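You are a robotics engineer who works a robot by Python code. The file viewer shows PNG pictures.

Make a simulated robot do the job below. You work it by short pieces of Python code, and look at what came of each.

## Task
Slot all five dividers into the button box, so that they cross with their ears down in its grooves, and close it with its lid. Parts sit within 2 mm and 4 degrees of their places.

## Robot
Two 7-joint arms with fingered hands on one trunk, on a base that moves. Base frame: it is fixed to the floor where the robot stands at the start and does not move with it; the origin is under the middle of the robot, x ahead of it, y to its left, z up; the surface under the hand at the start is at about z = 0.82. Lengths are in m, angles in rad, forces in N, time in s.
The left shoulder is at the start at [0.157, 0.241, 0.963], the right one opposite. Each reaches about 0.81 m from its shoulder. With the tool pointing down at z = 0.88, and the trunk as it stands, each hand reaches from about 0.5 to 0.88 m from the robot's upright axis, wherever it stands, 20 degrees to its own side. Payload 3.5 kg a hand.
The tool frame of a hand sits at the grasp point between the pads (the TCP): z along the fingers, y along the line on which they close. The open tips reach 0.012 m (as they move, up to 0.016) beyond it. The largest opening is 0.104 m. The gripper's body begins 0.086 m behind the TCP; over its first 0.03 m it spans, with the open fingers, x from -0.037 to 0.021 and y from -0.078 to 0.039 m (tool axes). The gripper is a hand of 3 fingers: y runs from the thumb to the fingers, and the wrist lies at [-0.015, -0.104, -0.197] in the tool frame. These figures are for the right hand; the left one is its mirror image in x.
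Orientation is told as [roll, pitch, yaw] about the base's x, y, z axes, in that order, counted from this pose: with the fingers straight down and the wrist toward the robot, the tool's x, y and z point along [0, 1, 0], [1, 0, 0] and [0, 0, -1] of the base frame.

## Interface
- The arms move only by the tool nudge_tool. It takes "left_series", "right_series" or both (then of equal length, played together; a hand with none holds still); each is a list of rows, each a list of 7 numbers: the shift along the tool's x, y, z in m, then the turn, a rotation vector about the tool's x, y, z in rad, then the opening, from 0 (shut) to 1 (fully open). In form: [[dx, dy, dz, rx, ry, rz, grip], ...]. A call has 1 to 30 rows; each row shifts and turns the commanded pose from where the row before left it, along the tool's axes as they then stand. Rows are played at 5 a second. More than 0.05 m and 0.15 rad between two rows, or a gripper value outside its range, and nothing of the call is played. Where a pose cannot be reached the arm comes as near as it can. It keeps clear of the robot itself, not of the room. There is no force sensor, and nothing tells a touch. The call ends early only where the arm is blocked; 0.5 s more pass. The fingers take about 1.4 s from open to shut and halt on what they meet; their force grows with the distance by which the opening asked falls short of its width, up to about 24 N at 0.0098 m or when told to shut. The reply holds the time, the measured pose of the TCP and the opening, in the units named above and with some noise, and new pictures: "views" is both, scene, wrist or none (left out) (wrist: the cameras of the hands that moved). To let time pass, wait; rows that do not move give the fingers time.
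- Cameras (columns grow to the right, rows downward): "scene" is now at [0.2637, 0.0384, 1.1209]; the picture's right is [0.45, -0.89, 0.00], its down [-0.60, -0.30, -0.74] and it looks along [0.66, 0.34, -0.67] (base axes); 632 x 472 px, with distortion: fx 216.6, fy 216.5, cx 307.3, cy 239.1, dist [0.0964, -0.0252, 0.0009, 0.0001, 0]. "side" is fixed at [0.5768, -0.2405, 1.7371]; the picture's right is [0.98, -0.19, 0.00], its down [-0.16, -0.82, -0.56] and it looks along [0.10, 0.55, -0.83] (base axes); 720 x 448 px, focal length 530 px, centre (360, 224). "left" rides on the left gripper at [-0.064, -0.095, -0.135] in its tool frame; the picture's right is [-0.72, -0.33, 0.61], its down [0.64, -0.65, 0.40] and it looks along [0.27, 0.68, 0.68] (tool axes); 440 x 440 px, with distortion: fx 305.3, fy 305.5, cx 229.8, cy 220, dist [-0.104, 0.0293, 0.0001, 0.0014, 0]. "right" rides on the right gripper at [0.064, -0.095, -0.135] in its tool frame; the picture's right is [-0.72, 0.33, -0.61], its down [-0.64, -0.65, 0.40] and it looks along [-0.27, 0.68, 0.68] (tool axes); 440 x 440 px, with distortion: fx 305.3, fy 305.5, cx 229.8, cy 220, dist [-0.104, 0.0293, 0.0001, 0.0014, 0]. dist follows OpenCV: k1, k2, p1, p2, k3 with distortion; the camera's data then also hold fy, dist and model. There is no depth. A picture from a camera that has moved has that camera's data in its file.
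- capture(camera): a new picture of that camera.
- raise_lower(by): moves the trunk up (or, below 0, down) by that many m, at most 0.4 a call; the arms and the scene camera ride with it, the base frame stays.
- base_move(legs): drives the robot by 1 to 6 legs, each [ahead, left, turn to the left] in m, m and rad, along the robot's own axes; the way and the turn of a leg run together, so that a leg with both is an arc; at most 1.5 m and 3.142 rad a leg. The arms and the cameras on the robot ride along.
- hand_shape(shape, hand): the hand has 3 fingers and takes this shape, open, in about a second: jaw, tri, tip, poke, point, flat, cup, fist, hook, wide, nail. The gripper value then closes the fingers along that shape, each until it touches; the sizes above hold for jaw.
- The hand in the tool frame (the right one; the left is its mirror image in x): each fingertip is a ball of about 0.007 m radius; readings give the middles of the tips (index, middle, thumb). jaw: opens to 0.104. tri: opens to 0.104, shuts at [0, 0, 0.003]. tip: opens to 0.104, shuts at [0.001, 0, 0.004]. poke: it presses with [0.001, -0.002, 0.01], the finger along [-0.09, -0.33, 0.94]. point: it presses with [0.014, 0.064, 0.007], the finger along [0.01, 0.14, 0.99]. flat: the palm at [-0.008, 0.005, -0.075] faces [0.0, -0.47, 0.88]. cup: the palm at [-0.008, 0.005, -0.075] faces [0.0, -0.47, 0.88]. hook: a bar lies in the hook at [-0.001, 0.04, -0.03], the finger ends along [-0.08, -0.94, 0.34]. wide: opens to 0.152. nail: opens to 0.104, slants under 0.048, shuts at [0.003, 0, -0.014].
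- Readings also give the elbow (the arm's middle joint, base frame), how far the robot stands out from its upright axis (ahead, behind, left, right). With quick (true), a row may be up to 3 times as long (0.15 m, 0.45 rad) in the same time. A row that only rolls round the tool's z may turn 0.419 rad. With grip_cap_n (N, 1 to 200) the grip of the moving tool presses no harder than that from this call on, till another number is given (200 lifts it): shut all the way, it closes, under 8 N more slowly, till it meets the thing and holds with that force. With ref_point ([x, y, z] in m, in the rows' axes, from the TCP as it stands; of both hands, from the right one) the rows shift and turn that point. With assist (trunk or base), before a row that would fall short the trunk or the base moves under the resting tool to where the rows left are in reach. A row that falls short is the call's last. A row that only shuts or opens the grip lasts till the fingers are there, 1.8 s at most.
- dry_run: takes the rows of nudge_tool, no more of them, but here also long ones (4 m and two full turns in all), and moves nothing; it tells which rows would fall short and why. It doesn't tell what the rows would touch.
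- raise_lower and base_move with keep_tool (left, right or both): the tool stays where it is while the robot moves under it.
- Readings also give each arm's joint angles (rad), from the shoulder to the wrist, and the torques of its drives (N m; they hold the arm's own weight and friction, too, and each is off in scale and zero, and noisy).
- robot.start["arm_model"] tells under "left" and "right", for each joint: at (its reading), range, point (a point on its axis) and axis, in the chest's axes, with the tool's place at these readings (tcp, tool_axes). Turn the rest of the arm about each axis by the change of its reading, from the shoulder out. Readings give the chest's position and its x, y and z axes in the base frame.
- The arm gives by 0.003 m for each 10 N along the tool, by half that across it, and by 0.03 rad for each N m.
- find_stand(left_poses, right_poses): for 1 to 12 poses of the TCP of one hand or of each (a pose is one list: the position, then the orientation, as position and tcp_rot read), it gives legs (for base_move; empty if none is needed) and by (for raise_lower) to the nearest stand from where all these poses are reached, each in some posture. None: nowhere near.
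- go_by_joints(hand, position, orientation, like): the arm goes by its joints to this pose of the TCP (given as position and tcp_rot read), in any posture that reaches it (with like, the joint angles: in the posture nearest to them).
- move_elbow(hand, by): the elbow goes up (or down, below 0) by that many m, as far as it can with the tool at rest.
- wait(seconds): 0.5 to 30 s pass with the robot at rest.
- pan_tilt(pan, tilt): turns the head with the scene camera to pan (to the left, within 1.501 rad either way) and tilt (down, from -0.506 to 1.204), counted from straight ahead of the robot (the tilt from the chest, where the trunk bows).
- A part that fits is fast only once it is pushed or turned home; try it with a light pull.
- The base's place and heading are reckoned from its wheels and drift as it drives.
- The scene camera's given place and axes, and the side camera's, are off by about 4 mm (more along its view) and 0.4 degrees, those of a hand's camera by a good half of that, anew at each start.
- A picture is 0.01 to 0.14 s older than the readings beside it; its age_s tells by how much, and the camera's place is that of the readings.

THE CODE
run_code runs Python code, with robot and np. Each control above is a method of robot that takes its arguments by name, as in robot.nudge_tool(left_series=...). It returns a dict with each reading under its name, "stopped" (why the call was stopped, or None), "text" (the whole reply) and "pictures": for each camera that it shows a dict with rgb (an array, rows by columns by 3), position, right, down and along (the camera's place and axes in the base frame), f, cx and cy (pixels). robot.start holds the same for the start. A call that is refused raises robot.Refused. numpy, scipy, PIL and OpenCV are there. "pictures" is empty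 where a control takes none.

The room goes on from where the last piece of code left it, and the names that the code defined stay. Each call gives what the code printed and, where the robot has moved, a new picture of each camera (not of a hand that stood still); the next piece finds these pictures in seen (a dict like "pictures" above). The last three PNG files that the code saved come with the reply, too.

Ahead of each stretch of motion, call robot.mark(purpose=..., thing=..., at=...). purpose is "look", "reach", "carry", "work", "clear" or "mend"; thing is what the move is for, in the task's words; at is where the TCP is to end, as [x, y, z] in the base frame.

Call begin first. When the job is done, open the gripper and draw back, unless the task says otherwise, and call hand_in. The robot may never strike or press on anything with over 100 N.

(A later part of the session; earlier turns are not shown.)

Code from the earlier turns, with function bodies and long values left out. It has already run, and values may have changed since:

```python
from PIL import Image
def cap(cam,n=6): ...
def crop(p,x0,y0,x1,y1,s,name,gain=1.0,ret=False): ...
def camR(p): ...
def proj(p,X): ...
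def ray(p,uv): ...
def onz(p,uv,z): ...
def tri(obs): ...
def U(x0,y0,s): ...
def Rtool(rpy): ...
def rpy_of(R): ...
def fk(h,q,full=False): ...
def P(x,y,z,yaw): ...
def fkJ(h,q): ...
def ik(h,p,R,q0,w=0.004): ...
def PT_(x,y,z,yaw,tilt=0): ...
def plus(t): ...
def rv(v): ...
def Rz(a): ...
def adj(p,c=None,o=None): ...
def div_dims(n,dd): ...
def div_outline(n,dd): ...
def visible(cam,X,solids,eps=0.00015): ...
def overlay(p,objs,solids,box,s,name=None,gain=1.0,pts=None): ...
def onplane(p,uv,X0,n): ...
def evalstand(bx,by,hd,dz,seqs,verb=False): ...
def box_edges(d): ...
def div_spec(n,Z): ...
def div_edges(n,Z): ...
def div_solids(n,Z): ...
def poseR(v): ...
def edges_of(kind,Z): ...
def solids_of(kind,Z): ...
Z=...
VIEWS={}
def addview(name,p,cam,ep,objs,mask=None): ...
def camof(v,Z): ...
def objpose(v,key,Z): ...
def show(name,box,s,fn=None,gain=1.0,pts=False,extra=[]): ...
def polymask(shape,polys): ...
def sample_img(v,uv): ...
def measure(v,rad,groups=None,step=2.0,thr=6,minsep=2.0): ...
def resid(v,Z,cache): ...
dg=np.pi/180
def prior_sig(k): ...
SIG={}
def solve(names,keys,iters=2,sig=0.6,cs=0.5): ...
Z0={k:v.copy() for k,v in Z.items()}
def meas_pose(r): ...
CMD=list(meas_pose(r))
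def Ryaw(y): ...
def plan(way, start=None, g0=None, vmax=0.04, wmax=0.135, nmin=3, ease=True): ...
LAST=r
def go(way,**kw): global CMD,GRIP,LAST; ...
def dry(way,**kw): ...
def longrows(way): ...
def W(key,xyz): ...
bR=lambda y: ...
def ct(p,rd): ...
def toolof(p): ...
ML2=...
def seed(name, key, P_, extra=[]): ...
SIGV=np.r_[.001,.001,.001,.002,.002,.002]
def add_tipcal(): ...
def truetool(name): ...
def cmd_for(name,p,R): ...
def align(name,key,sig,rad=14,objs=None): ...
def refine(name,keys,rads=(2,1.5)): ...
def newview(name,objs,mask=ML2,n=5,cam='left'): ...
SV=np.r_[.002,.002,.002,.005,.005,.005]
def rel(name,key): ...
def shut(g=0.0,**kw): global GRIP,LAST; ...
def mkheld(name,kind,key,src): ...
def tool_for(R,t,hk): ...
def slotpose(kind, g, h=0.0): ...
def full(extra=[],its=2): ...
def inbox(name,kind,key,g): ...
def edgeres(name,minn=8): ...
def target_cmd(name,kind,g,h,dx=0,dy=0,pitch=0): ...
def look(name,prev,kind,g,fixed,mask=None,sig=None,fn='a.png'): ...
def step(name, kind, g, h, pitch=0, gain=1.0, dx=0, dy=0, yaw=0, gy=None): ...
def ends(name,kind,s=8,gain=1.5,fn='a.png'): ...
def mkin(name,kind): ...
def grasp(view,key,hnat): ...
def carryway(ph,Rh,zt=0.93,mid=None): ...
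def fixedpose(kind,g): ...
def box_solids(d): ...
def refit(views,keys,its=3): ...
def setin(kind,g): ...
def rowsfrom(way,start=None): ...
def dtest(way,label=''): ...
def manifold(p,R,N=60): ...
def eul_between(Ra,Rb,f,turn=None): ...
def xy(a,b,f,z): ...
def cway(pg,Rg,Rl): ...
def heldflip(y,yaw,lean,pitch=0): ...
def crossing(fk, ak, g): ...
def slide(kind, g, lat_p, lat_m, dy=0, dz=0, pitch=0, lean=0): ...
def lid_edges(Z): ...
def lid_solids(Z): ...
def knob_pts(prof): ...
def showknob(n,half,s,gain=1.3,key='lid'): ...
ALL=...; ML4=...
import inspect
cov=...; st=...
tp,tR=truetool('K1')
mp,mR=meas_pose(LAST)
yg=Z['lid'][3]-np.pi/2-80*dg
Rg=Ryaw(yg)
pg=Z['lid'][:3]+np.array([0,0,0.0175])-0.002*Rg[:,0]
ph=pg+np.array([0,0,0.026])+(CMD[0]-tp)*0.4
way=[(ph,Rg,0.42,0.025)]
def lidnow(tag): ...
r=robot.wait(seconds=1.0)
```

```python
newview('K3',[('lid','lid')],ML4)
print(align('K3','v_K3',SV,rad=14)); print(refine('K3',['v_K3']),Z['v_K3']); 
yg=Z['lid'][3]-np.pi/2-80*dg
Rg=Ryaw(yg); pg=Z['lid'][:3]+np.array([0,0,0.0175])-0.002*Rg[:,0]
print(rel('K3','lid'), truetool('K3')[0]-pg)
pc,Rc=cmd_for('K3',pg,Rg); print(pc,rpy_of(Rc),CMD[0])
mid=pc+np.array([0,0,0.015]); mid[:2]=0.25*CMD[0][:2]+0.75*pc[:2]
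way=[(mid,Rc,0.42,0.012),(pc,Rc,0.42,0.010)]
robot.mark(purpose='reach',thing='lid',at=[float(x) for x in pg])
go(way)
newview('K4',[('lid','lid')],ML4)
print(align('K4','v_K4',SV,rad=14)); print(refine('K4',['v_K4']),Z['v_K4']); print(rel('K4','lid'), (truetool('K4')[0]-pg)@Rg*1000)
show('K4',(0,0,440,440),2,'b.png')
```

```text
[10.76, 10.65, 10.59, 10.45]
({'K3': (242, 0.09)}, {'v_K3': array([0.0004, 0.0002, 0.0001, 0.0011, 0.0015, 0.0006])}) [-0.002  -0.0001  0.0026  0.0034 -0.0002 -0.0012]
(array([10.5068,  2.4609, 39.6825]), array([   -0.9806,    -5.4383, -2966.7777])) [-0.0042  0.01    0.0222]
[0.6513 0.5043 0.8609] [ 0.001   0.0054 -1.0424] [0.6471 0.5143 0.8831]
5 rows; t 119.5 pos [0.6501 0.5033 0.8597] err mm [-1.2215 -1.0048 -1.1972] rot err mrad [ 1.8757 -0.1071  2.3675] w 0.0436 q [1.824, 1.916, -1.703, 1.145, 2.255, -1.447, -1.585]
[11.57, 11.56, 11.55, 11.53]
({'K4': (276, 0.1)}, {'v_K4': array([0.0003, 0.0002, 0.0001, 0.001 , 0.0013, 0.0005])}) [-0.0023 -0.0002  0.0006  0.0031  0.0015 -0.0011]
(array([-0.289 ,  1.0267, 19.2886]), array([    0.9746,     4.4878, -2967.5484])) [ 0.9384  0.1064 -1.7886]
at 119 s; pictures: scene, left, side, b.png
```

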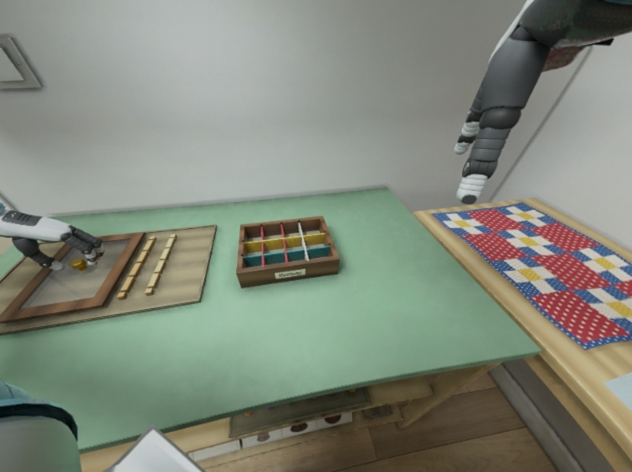

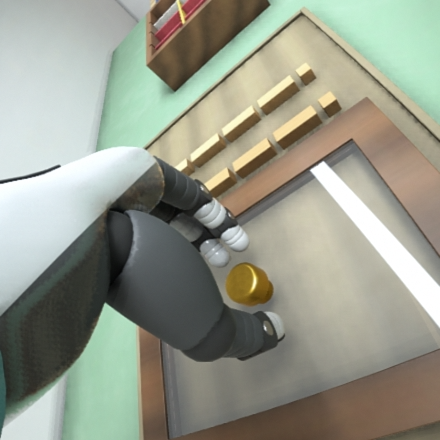

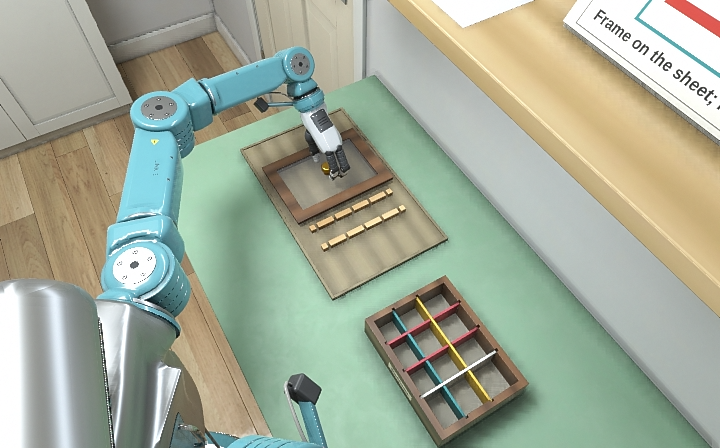

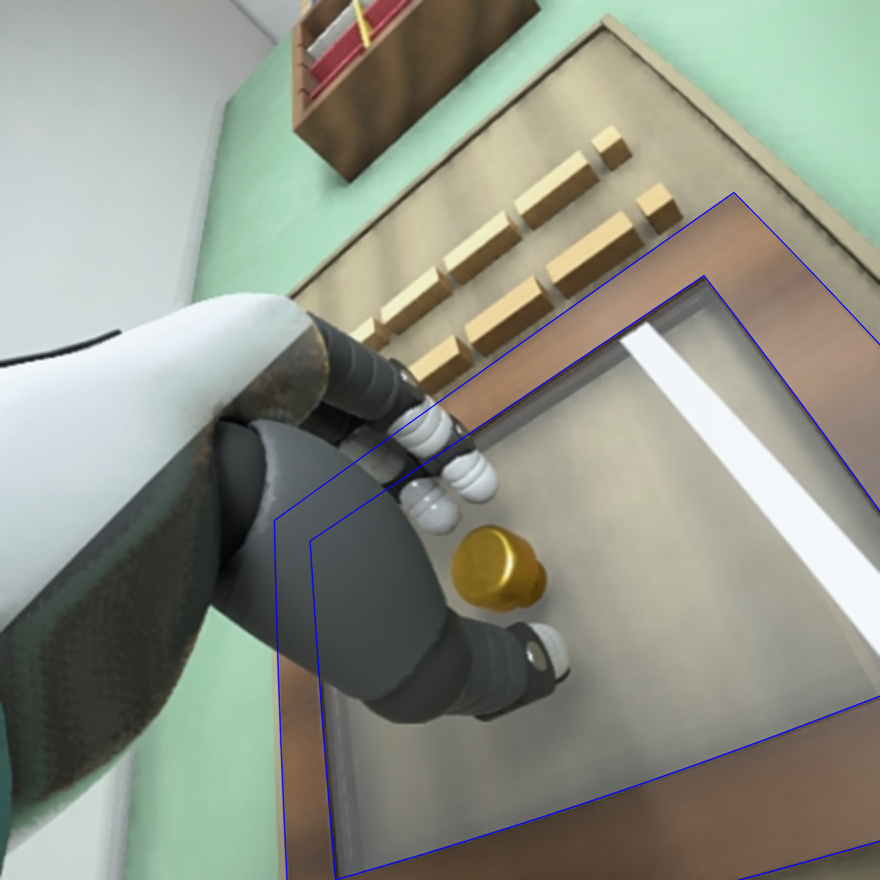

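```python
robot.mark(purpose='reach',thing='lid',at=[float(x) for x in pg])
shut(0.0,grip_cap_n=200)
Z['lid_2']=Z['lid'].copy()
lidnow('G3')
newview('K5',[('lid','lid')],ML2|ML4)
Z['v_K5']=Z['v_K4'].copy()
print(align('K5','v_K5',SV,rad=14)); print(refine('K5',['v_K5']),Z['v_K5']); print(rel('K5','lid'))
print(meas_pose(LAST))
show('K5',(0,0,440,440),2,'b.png'); show('G3',(220,90,440,260),5,'a.png')
```

```text
t 121.4 w 0.0148 [[-0.0073, 0.0126, 0.0039], [0.0104, 0.0147, 0.0044], [-0.0002, -0.0167, 0.0028]] None
[11.43, 11.43, 11.42, 11.35] [ 0.6523  0.5047  0.8395  1.9265 -0.     -0.    ]
G3 {'G3': (902, 0.1)} [ 0.6526  0.5049  0.8387  1.9259 -0.     -0.    ]
[11.64, 11.63, 11.63, 11.62]
({'K5': (272, 0.09)}, {'v_K5': array([0.0003, 0.0002, 0.0001, 0.001 , 0.0013, 0.0005])}) [-0.0015  0.001   0.0012  0.0021  0.0022 -0.0011]
(array([-1.0297,  0.9443, 18.6917]), array([    0.8518,     5.3592, -2967.9132]))
(array([0.6502, 0.5032, 0.8597]), array([[ 0.8624,  0.5062, -0.0018],
       [ 0.5062, -0.8624,  0.007 ],
       [ 0.002 , -0.007 , -1.    ]]))
at 121 s; pictures: scene, left, side, b.png, a.png
```

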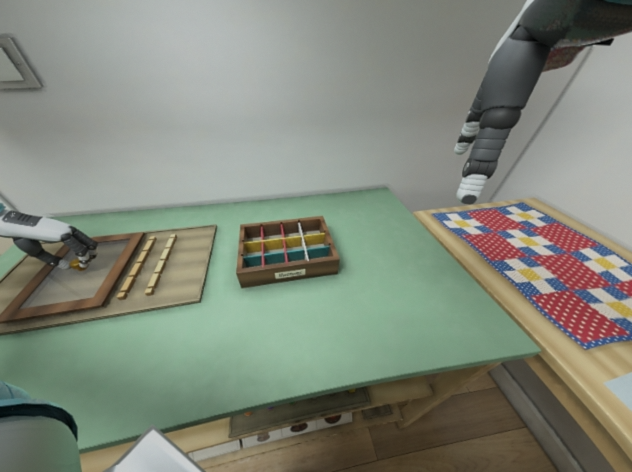

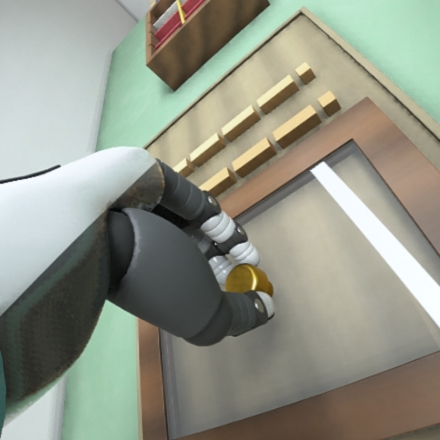

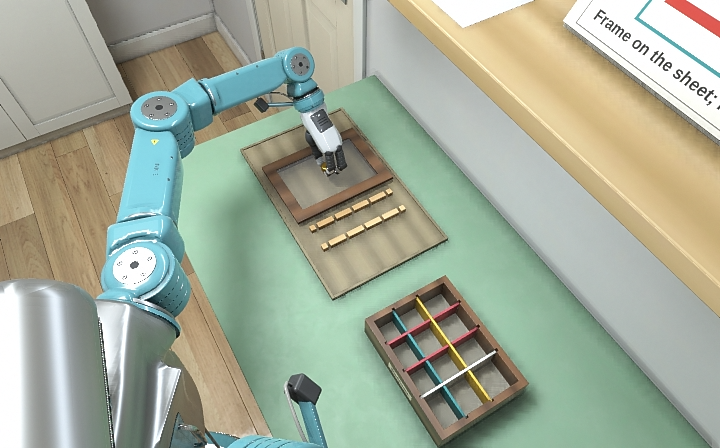

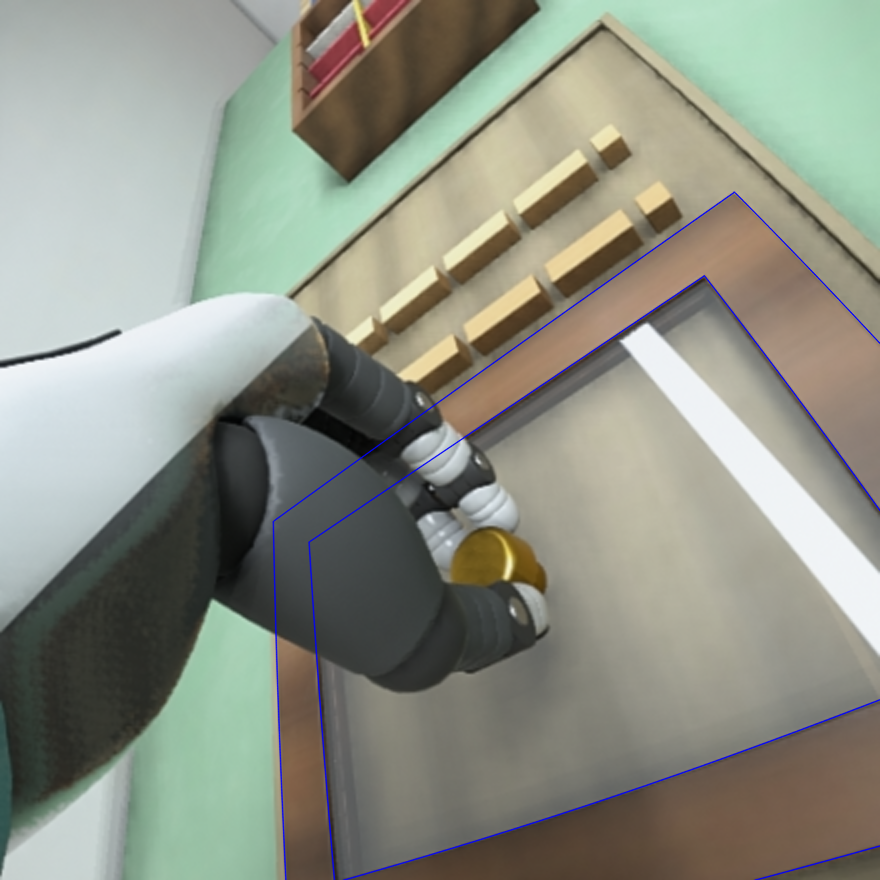

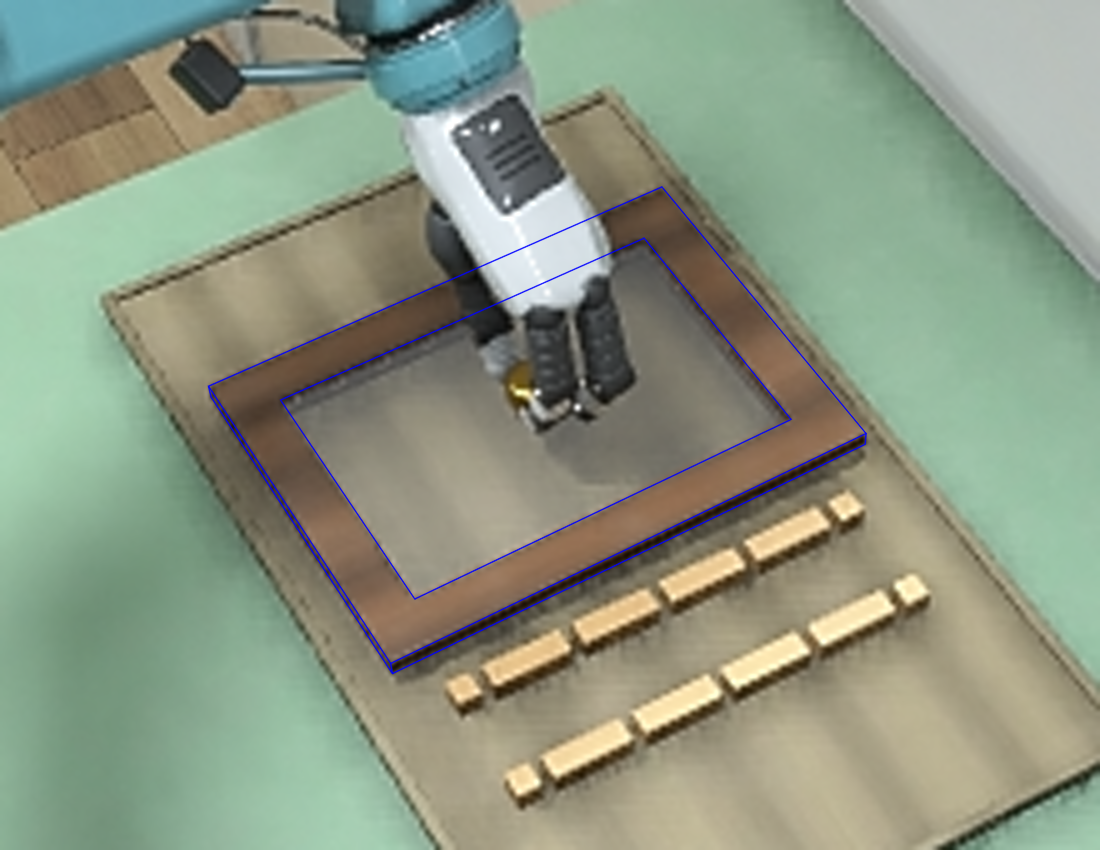

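```python
Z['lid_3']=Z['lid'].copy()
VIEWS['K5']['objs']=[]
mkheld('K5','lid','held_lid','lid'); print(Z['held_lid'])
Z['held_lid0']=Z['held_lid'].copy()
pl=CMD[0]+np.array([0,0,0.05])
robot.mark(purpose='carry',thing='lid',at=[float(x) for x in Z['box'][:3]+[0,0,0.026]])
go([(CMD[0]+np.array([0,0,0.012]),CMD[1],0.0,0.008),(pl,CMD[1],0.0,0.018)])
print(LAST['left_fingertips'])
newview('K6',[('lid','held_lid')],ML2|ML4)
print(align('K6','held_lid',[0.002,0.002,0.002,0.03,0.05,0.05],rad=20),Z['held_lid']); Z0['held_lid']=Z['held_lid'].copy()
print(refine('K6',['held_lid']),Z['held_lid'],Z['held_lid']-Z['held_lid0'])
show('K6',(0,0,440,440),2,'b.png')
```

```text
[-0.0008  0.0011 -0.0187  2.9679  0.0054 -0.0001]
6 rows; t 123.0 pos [0.6498 0.5032 0.9121] err mm [-1.5215 -1.1048  1.2028] rot err mrad [ 2.38   -0.9724  0.3613] w 0.013 q [1.792, 1.922, -1.503, 1.152, 2.189, -1.573, -1.489]
[[-0.0046, 0.0131, 0.0032], [0.0121, 0.0127, 0.0042], [-0.0012, -0.0159, 0.0028]]
[7.41, 7.41, 7.4, 7.31] [-0.001   0.0012 -0.0172  2.9812  0.1072 -0.016 ]
({'K6': (153, 0.14)}, {'held_lid': array([0.0002, 0.0001, 0.0001, 0.0015, 0.0027, 0.0022])}) [-0.      0.0013 -0.0174  2.9776  0.109  -0.0151] [ 0.0007  0.0002  0.0013  0.0097  0.1036 -0.0151]
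at 123 s; pictures: scene, left, side, b.png
```

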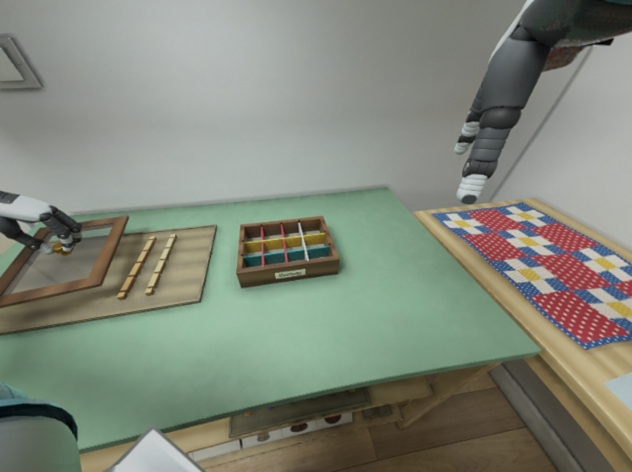

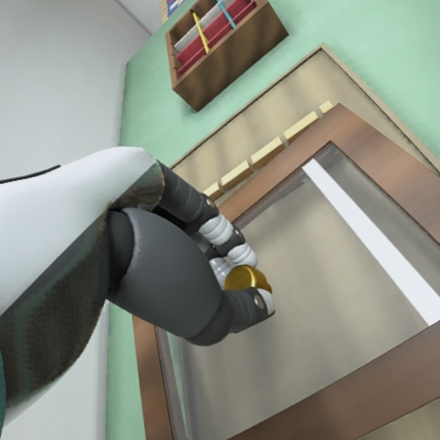

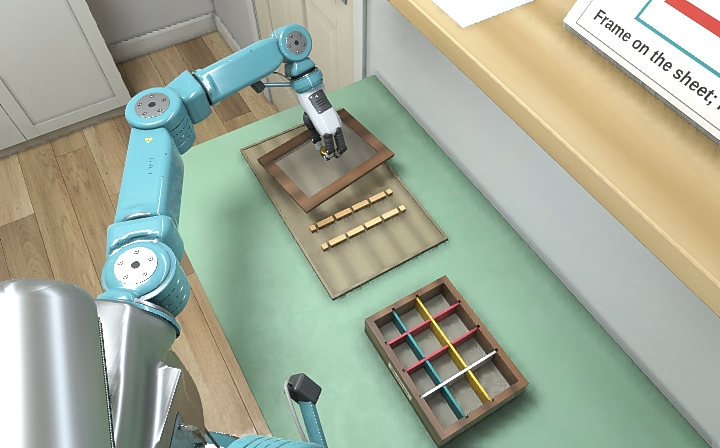

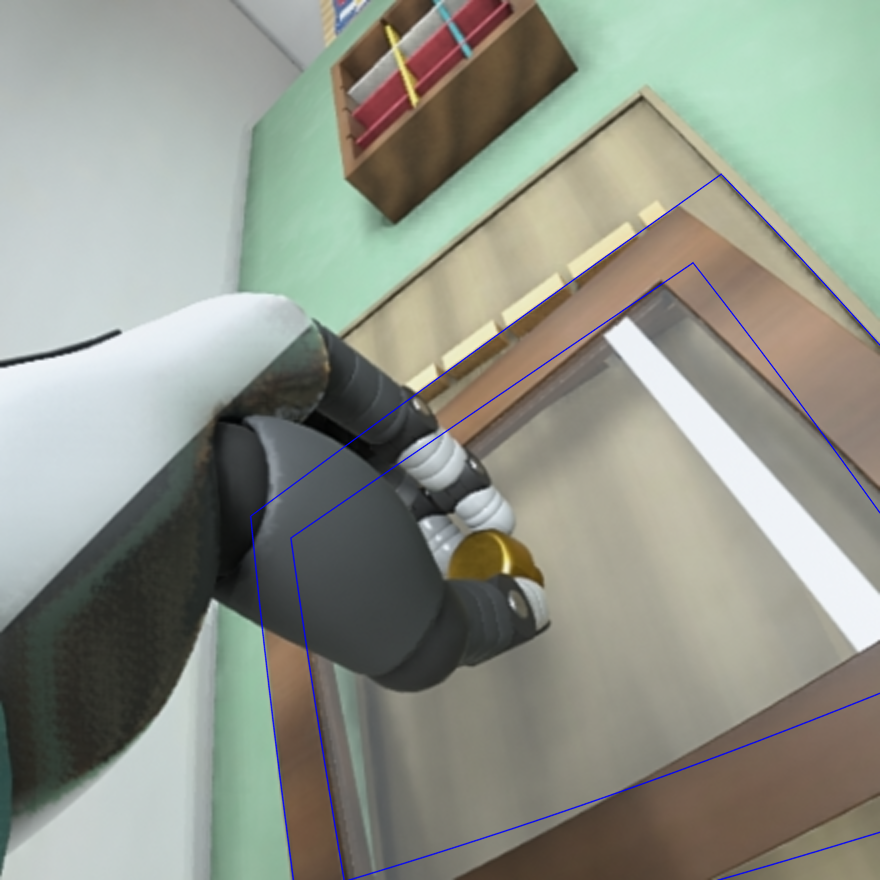

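```python
Z['held_lid']=Z['held_lid0'].copy()
best=[]
for l0 in(0.1,0.2,0.3):
  for p0 in(-0.15,0,0.15):
    Z['held_lid']=Z['held_lid0']+np.array([0,0,0.001,0,l0,p0])
    s=align('K6','held_lid',[0.002,0.002,0.002,0.04,0.05,0.07],rad=30); best.append((s[0],Z['held_lid'].copy())); print(l0,p0,s,Z['held_lid'])
best.sort(key=lambda x:-x[0]); Z['held_lid']=best[0][1]
print(align('K6','held_lid',[0.002,0.002,0.002,0.02,0.02,0.02],rad=12),Z['held_lid'])
Z0['held_lid']=Z['held_lid'].copy()
print(refine('K6',['held_lid']),Z['held_lid'],Z['held_lid']-Z['held_lid0'])
show('K6',(0,0,440,440),2,'b.png')
crop(cap('side',3),220,70,440,240,5,'a.png'); crop(cap('scene',3),0,170,220,360,5,'c.png')
```

```text
0.1 -0.15 [7.54, 7.48, 7.45, 7.22] [ 0.0018  0.0009 -0.0185  2.9766  0.1115 -0.0279]
0.1 0 [7.54, 7.51, 7.48, 7.47] [-0.0006  0.0011 -0.0174  2.9786  0.1112 -0.0171]
0.1 0.15 [6.68, 6.32, 4.42, 4.25] [ 0.0005  0.0023 -0.0184  2.9867  0.1099 -0.0137]
0.2 -0.15 [7.24, 7.2, 7.18, 7.12] [ 0.0022  0.001  -0.0187  2.987   0.1074 -0.0283]
0.2 0 [7.3, 7.23, 7.16, 6.71] [-0.0011  0.0013 -0.0173  2.978   0.1129 -0.0151]
0.2 0.15 [6.68, 6.63, 6.61, 6.49] [ 0.0021  0.0017 -0.0192  2.9732  0.1133 -0.0283]
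0.3 -0.15 [6.5, 6.48, 6.41, 6.36] [-0.0004  0.0014 -0.0178  2.9906  0.1108 -0.0107]
0.3 0 [6.71, 6.67, 6.64, 6.53] [-0.0006  0.001  -0.0179  2.9756  0.1079 -0.0233]
0.3 0.15 [5.59, 4.42, 4.4, 3.4] [-0.0004  0.0028 -0.0147  3.14    0.2194  0.2518]
[7.39, 7.37, 7.33, 7.28] [ 0.0014  0.0015 -0.0187  2.9762  0.1142 -0.0266]
({'K6': (157, 0.18)}, {'held_lid': array([0.0001, 0.0001, 0.0001, 0.0017, 0.0027, 0.002 ])}) [ 0.0014  0.001  -0.0178  2.9733  0.1036 -0.0198] [ 0.0022 -0.0001  0.0009  0.0054  0.0981 -0.0197]
at 123 s; pictures: b.png, a.png, c.png
```

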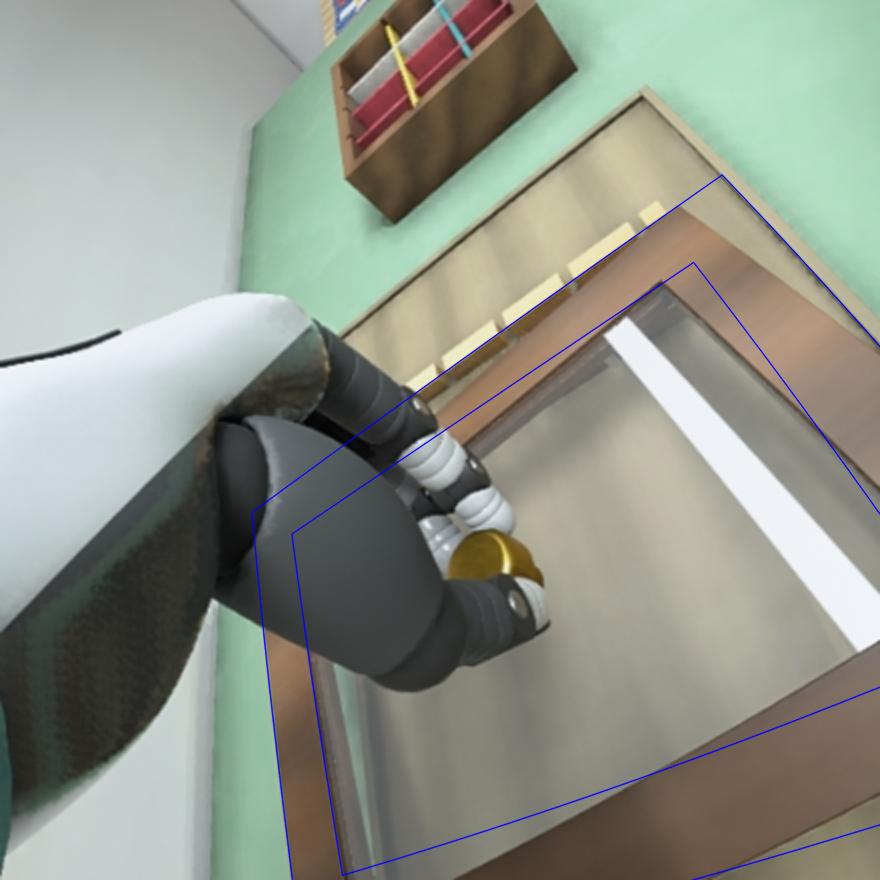

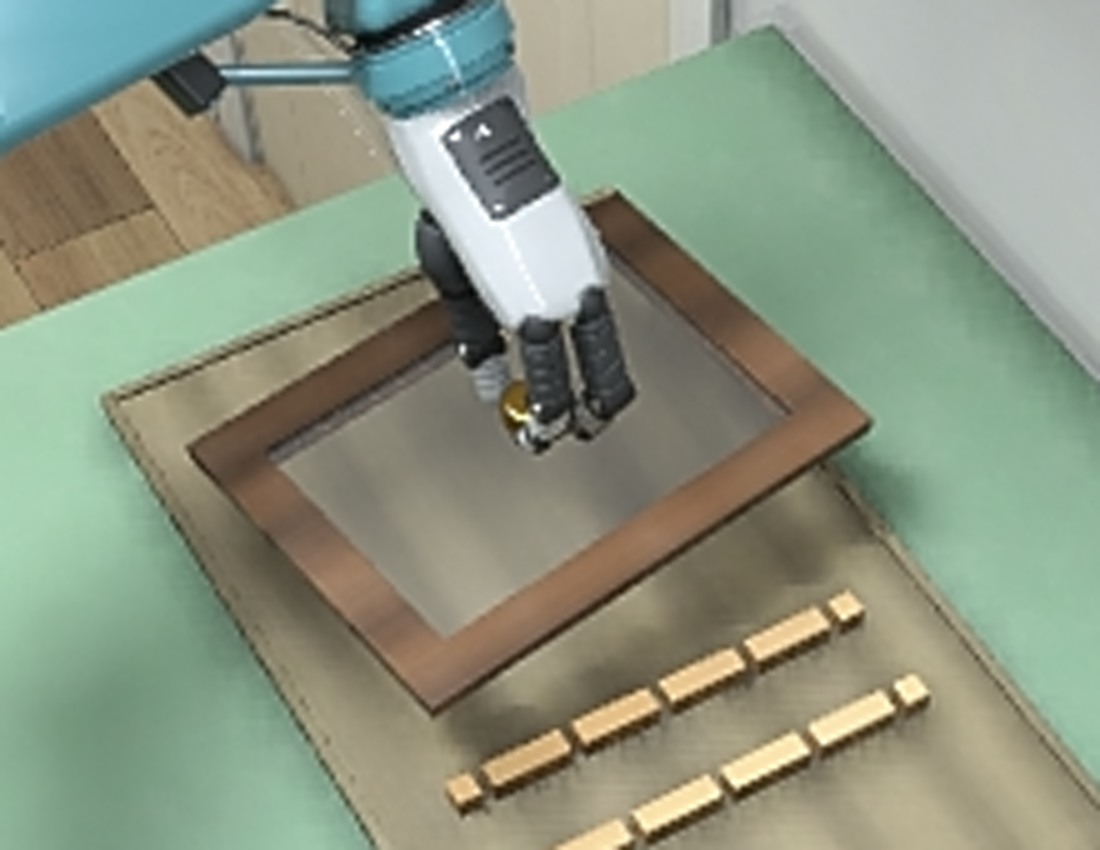

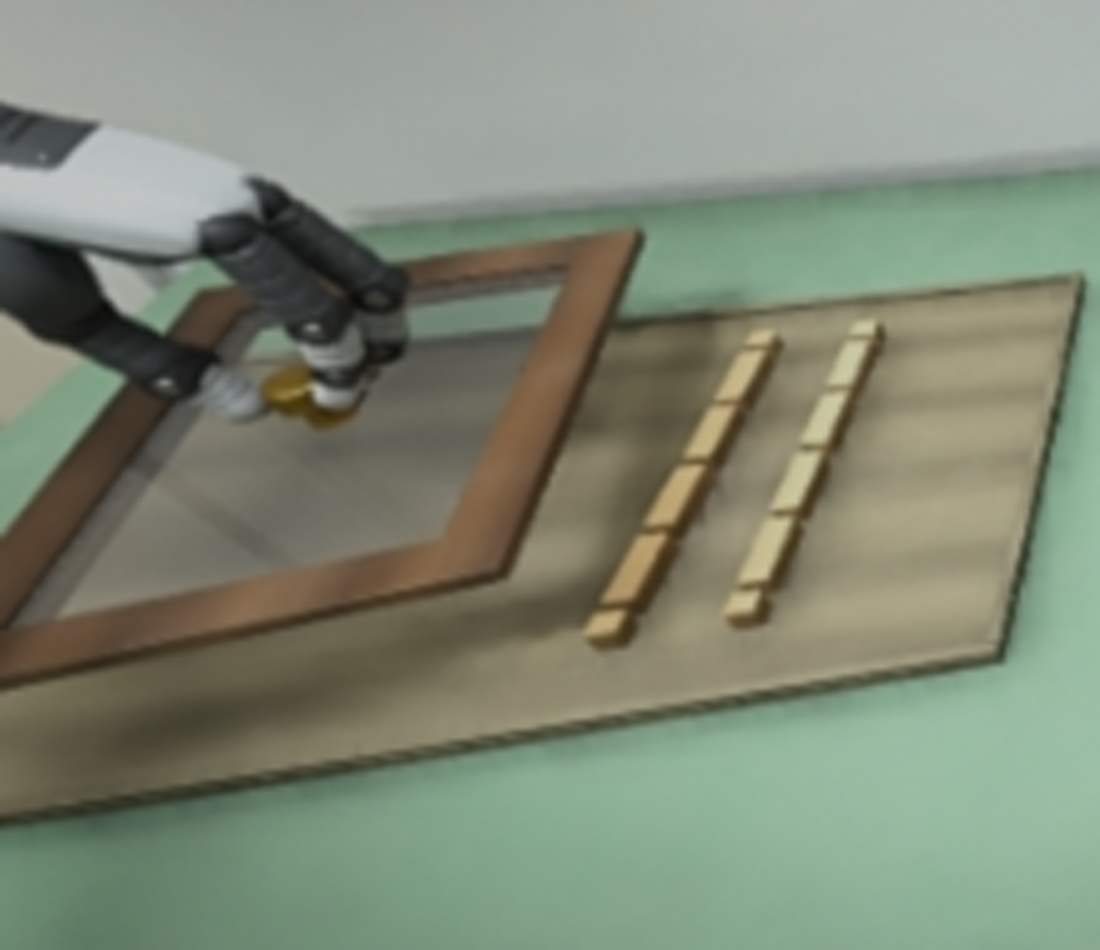

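```python
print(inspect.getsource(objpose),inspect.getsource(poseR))
SIG['lidw']=np.r_[.02,.02,.02,.3,.3,.3]
Z['lidw']=Z['lid_3']+np.array([0,0,0.052,0,0,0]); w_,l_=Z['ld'][0]/2,Z['ld'][1]/2
addview('H1s',cap('side',4),'side','epA',[('lid','lidw')],VIEWS['Fs']['mask']); Z['v_H1s']=Z['v_Fs'].copy()
addview('H1c',cap('scene',4),'scene','epC',ALL+[('lid','lidw')],VIEWS['Fc']['mask']); Z['v_H1c']=Z['v_Fc'].copy(); SIG['v_H1c']=SIGV; Z0['v_H1c']=np.zeros(6)
seed('H1s','lidw',[('lidw',(w_,l_,0),(258,159.4)),('lidw',(w_,-l_,0),(343.4,108.4)),('lidw',(-w_,-l_,0),(394.4,154)),('lidw',(-w_,l_,0),(306.6,211.6))])
VIEWS['K6']['objs']=[('lid','lidw')]; Z['v_K6']=Z['v_K5'].copy(); Z0['v_K6']=Z['v_K5'].copy()
print(align('H1c','v_H1c',SV,rad=6,objs=ALL),Z['v_H1c'])
print(align('H1s','lidw',[0.002,0.002,0.003,0.02,0.03,0.03],rad=6),Z['lidw'])
print(align('K6','lidw',[0.002,0.002,0.003,0.02,0.03,0.03],rad=20),Z['lidw'])
Z0['lidw']=Z['lidw'].copy()
for rad in(3,2,1.5):
    for n in('H1s','H1c','K6'): measure(VIEWS[n],rad,minsep=1.5)
    st,cov=solve(['H1s','H1c','K6'],['lidw','v_K6','v_H1c'],cs=rad/3)
print(st,cov,Z['lidw'],Z['v_K6'])
show('K6',(0,0,440,440),2,'b.png'); show('H1s',(220,70,440,240),5,'a.png'); show('H1c',(0,170,220,360),5,'c.png')
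```

```text
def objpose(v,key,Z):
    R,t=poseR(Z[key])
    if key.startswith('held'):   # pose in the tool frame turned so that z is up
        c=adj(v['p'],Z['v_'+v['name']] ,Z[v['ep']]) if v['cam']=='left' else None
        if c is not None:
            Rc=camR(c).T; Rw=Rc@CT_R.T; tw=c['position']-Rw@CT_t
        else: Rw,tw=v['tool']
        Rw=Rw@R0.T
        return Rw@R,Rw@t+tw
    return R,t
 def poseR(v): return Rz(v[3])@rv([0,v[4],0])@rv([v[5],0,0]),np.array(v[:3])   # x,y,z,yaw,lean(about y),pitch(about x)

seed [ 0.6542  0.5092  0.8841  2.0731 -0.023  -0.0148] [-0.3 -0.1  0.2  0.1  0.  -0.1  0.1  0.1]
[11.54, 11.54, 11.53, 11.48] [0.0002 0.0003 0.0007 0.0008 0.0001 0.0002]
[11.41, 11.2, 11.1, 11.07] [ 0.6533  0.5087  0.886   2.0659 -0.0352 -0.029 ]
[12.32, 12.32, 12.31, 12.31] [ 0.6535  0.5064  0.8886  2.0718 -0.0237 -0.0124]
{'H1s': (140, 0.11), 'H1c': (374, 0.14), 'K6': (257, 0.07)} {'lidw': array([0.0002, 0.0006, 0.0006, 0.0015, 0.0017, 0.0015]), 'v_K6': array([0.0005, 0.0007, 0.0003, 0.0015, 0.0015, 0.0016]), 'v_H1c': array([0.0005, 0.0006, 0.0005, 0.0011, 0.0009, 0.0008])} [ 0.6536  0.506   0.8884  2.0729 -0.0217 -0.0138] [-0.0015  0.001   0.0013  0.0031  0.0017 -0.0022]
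at 123 s; pictures: b.png, a.png, c.png
```

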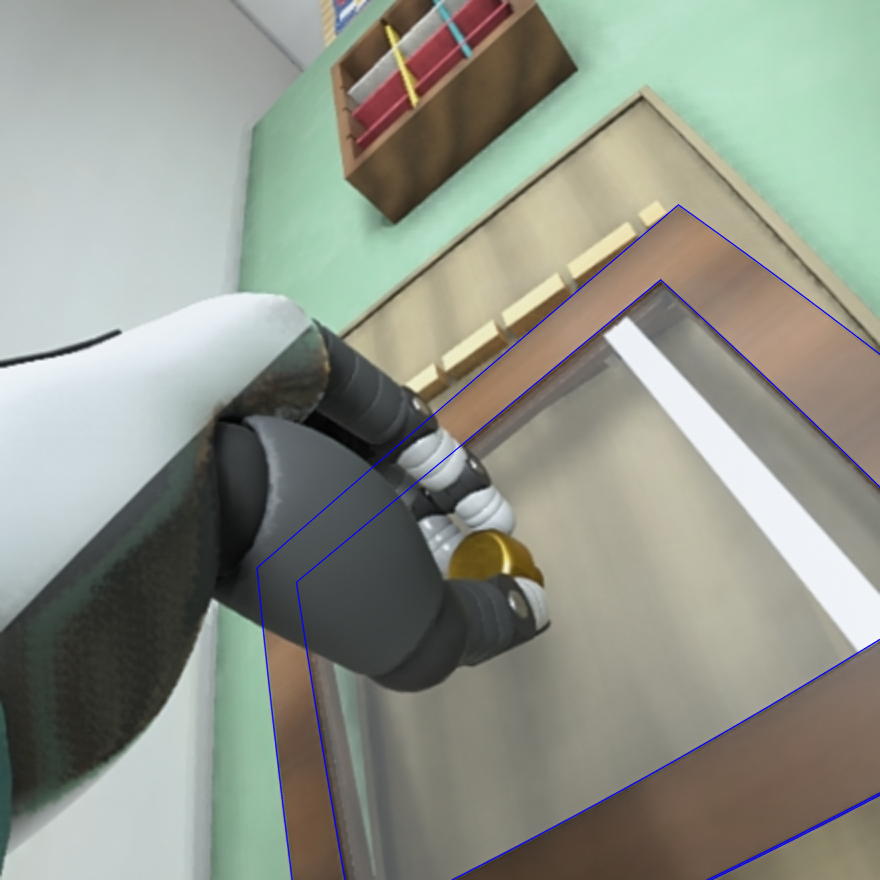

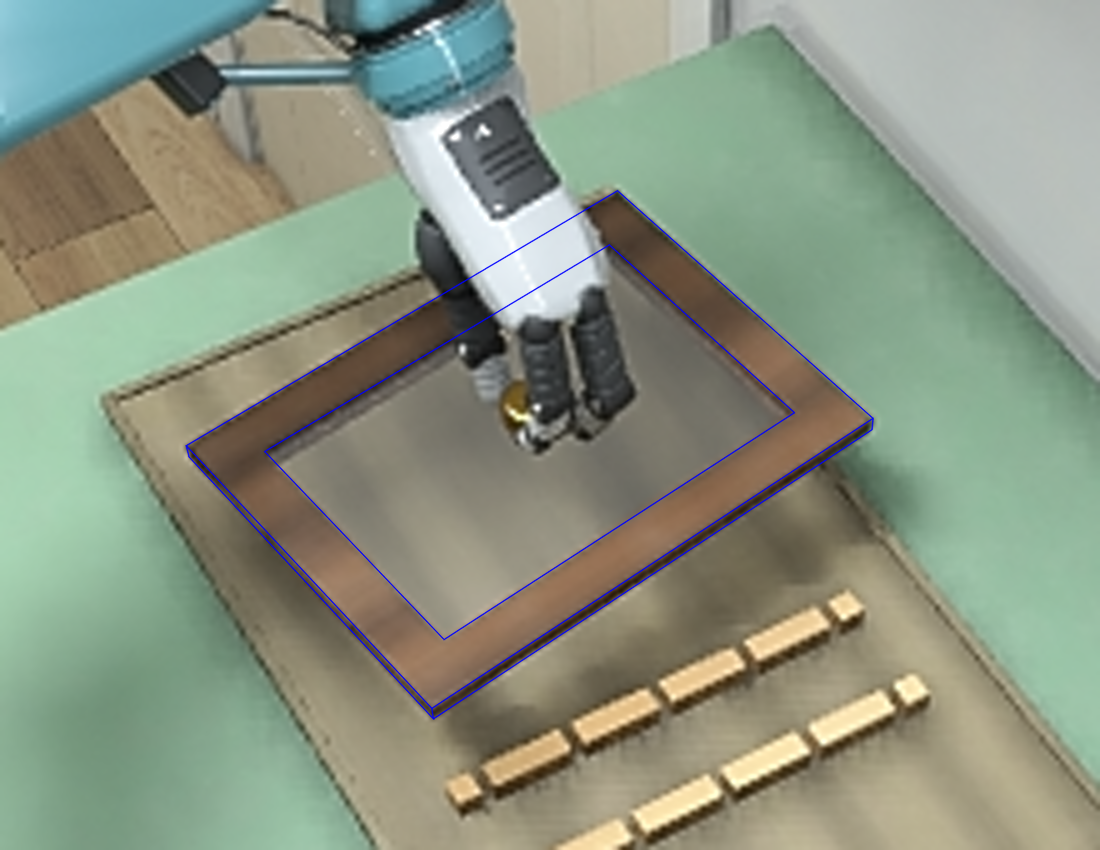

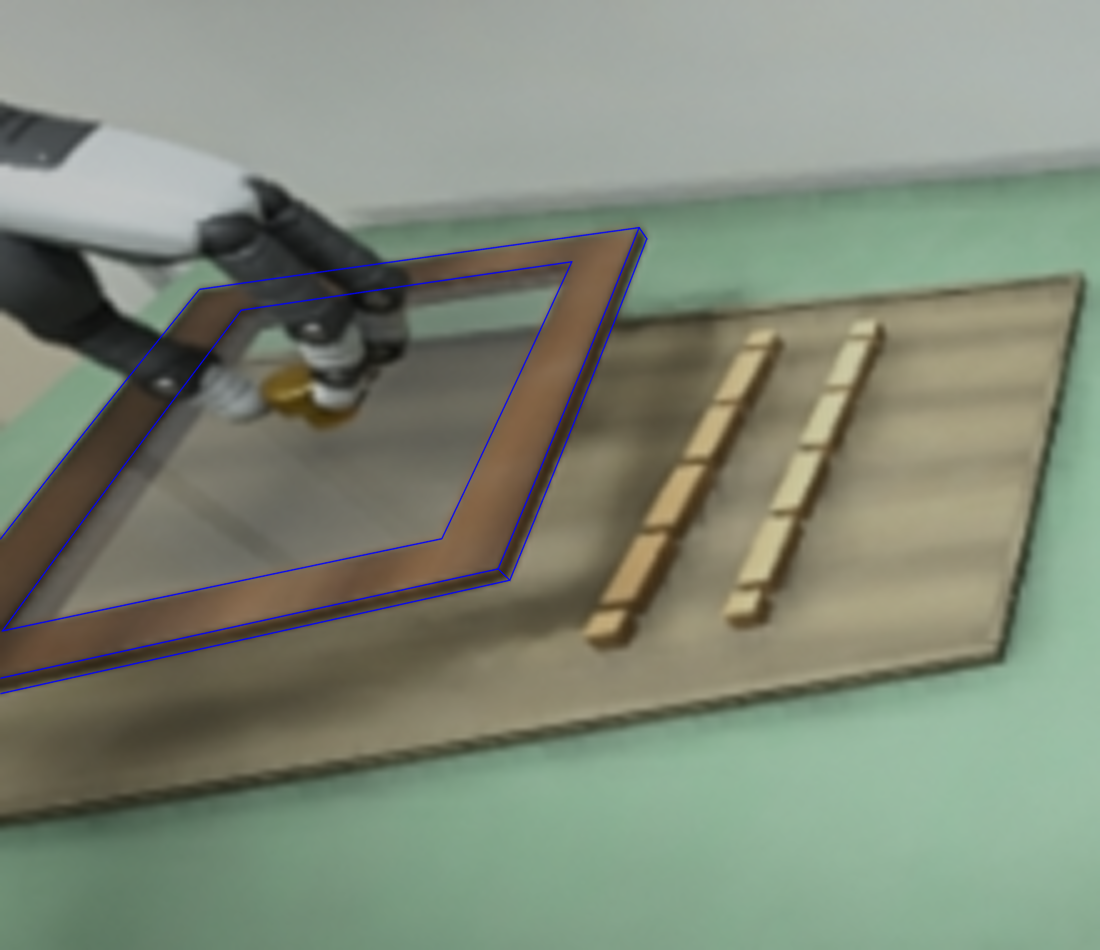

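```python
VIEWS['K6']['objs']=[]
mkheld('K6','lid','held_lid','lidw'); print(Z['held_lid'],Z['held_lid0'],truetool('K6')[0])
Z['held_lid1']=Z['held_lid'].copy()
r=robot.wait(seconds=0.8); print(r['clock'],r['left_fingertips'],r['left_gripper_width'])
newview('K7',[('lid','held_lid')],ML2|ML4)
print(align('K7','held_lid',[0.001,0.001,0.001,0.03,0.02,0.02],rad=12),Z['held_lid']); Z0['held_lid']=Z['held_lid'].copy()
print(refine('K7',['held_lid']),Z['held_lid'],Z['held_lid']-Z['held_lid1'])
a=crop(VIEWS['K5']['p'],190,220,310,340,6,None,1.0,True); b=crop(VIEWS['K7']['p'],190,220,310,340,6,None,1.0,True)
Image.fromarray(np.hstack([a,b])).save('a.png')
```

```text
[-0.001   0.0024 -0.019   3.1162 -0.0161 -0.0152] [-0.0008  0.0011 -0.0187  2.9679  0.0054 -0.0001] [0.6521 0.5039 0.9074]
123.8 [[-0.0046, 0.0131, 0.0032], [0.0121, 0.0127, 0.0042], [-0.0012, -0.0159, 0.0028]] 0.0131
[12.47, 12.47, 12.46, 12.45] [-0.001   0.0026 -0.0189  3.1059 -0.021  -0.0107]
({'K7': (258, 0.07)}, {'held_lid': array([0.0001, 0.0001, 0.0001, 0.0008, 0.0019, 0.0016])}) [-0.001   0.0025 -0.0189  3.108  -0.0237 -0.0113] [ 0.      0.0001  0.0001 -0.0082 -0.0075  0.0039]
at 124 s; pictures: scene, side, a.png
```

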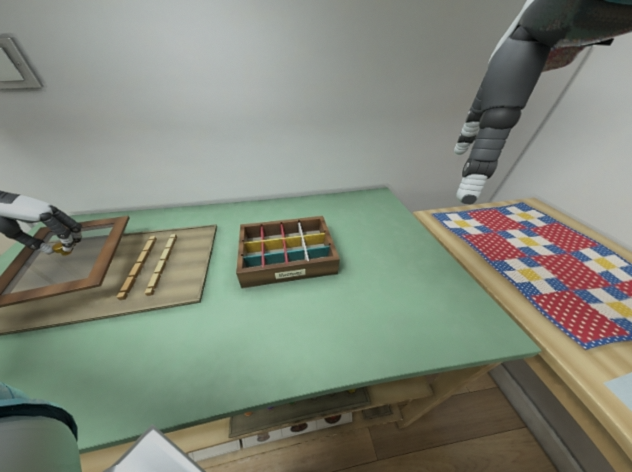

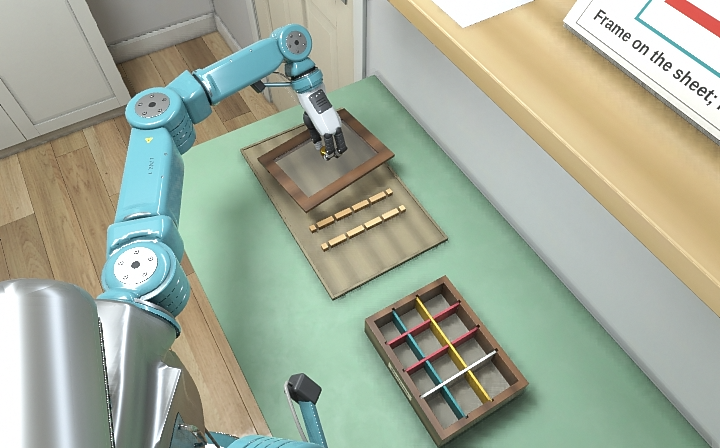

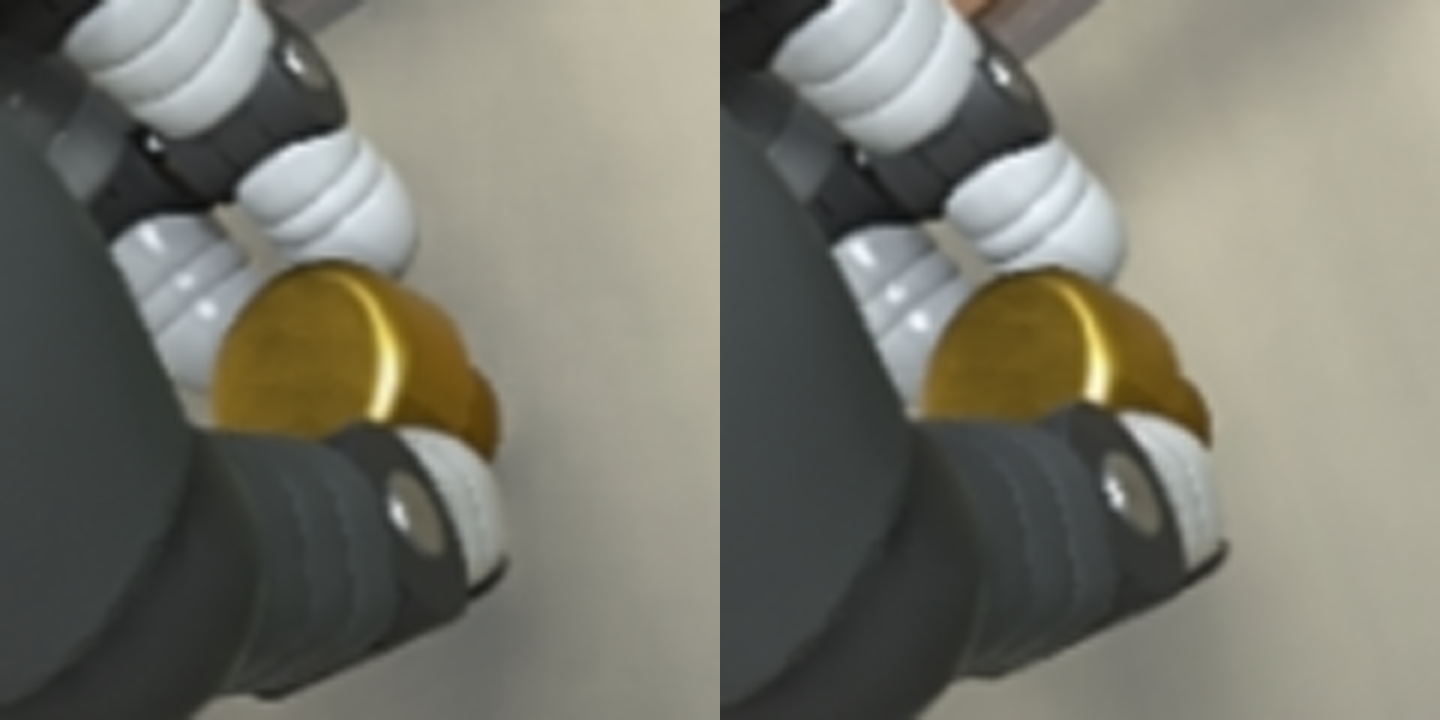

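```python
yb=Z['box'][3]; bc=Z['box'][:3].copy()
Rl=Rz(yb+np.pi)
pT,RT=tool_for(Rl,bc+np.array([0,0,0.025]),'held_lid'); print(pT,rpy_of(RT))
p0,Rs=CMD; e0=np.array(rpy_of(Rs)); e1=np.array(rpy_of(RT))
def mixp(f,z): 
    q=p0+(pT-p0)*f; q[2]=z; return q
way=[(mixp(0.12,0.940),Rtool(e0+(e1-e0)*0.12),0.0,0.028),(mixp(0.5,0.950),Rtool(e0+(e1-e0)*0.55),0.0,0.032),(mixp(0.92,0.945),Rtool(e0+(e1-e0)*0.97),0.0,0.032),(pT,RT,0.0,0.018)]
rows,_,_=plan(way,wmax=0.11); print(len(rows)); print(robot.dry_run(left_series=rows)['text'].split('\n')[0])
```

```text
[0.7841 0.0494 0.9195] [-0.0121 -0.0233  0.3756]
19
every row is in reach
at 124 s; pictures: scene, side
```

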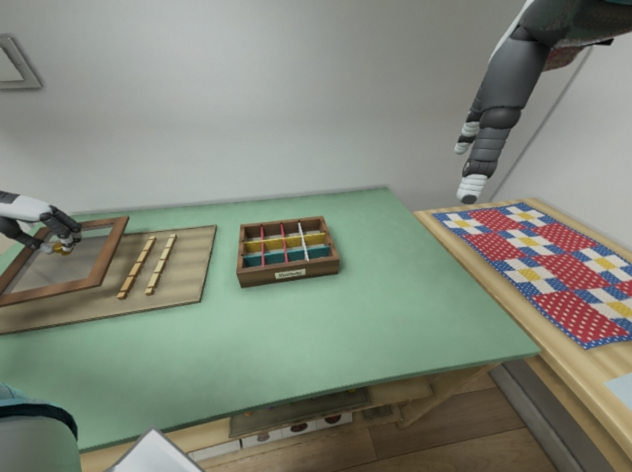

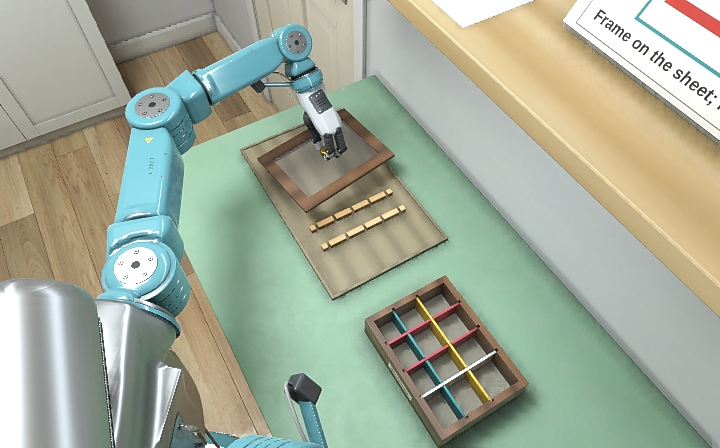

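```python
robot.mark(purpose='carry',thing='lid',at=[float(x) for x in pT-[0,0,0.018]])
go(way,wmax=0.11)
print(LAST['left_fingertips'])
newview('K8',[('lid','held_lid')],ML2|ML4)
Z['held_lid2']=Z['held_lid'].copy()
print(align('K8','held_lid',[0.001,0.001,0.001,0.05,0.02,0.02],rad=20),Z['held_lid']); Z0['held_lid']=Z['held_lid'].copy()
print(refine('K8',['held_lid']),Z['held_lid'],Z['held_lid']-Z['held_lid2'])
show('K8',(0,0,440,440),2,'b.png',extra=ALL)
crop(cap('side',3),340,240,560,448,5,'a.png'); crop(cap('scene',3),210,170,370,310,7,'c.png')
```

```text
19 rows; t 127.9 pos [0.7834 0.0498 0.918 ] err mm [-0.6667  0.3904 -1.4907] rot err mrad [-0.9058  5.309  -5.6087] w 0.0132 q [1.592, 0.904, -1.23, 2.101, 0.86, -1.901, 1.662]
[[-0.0046, 0.0131, 0.0032], [0.012, 0.0136, 0.0047], [0.0016, -0.0153, 0.0017]]
[11.73, 11.62, 11.62, 11.59] [-0.0012  0.0036 -0.0192  3.048  -0.0236 -0.0012]
({'K8': (260, 0.15)}, {'held_lid': array([0.0001, 0.0001, 0.0001, 0.0008, 0.0022, 0.0018])}) [-0.0011  0.0039 -0.0192  3.0458 -0.0318  0.0082] [-0.0002  0.0014 -0.0003 -0.0622 -0.0081  0.0195]
at 128 s; pictures: scene, left, side, b.png, a.png, c.png
```

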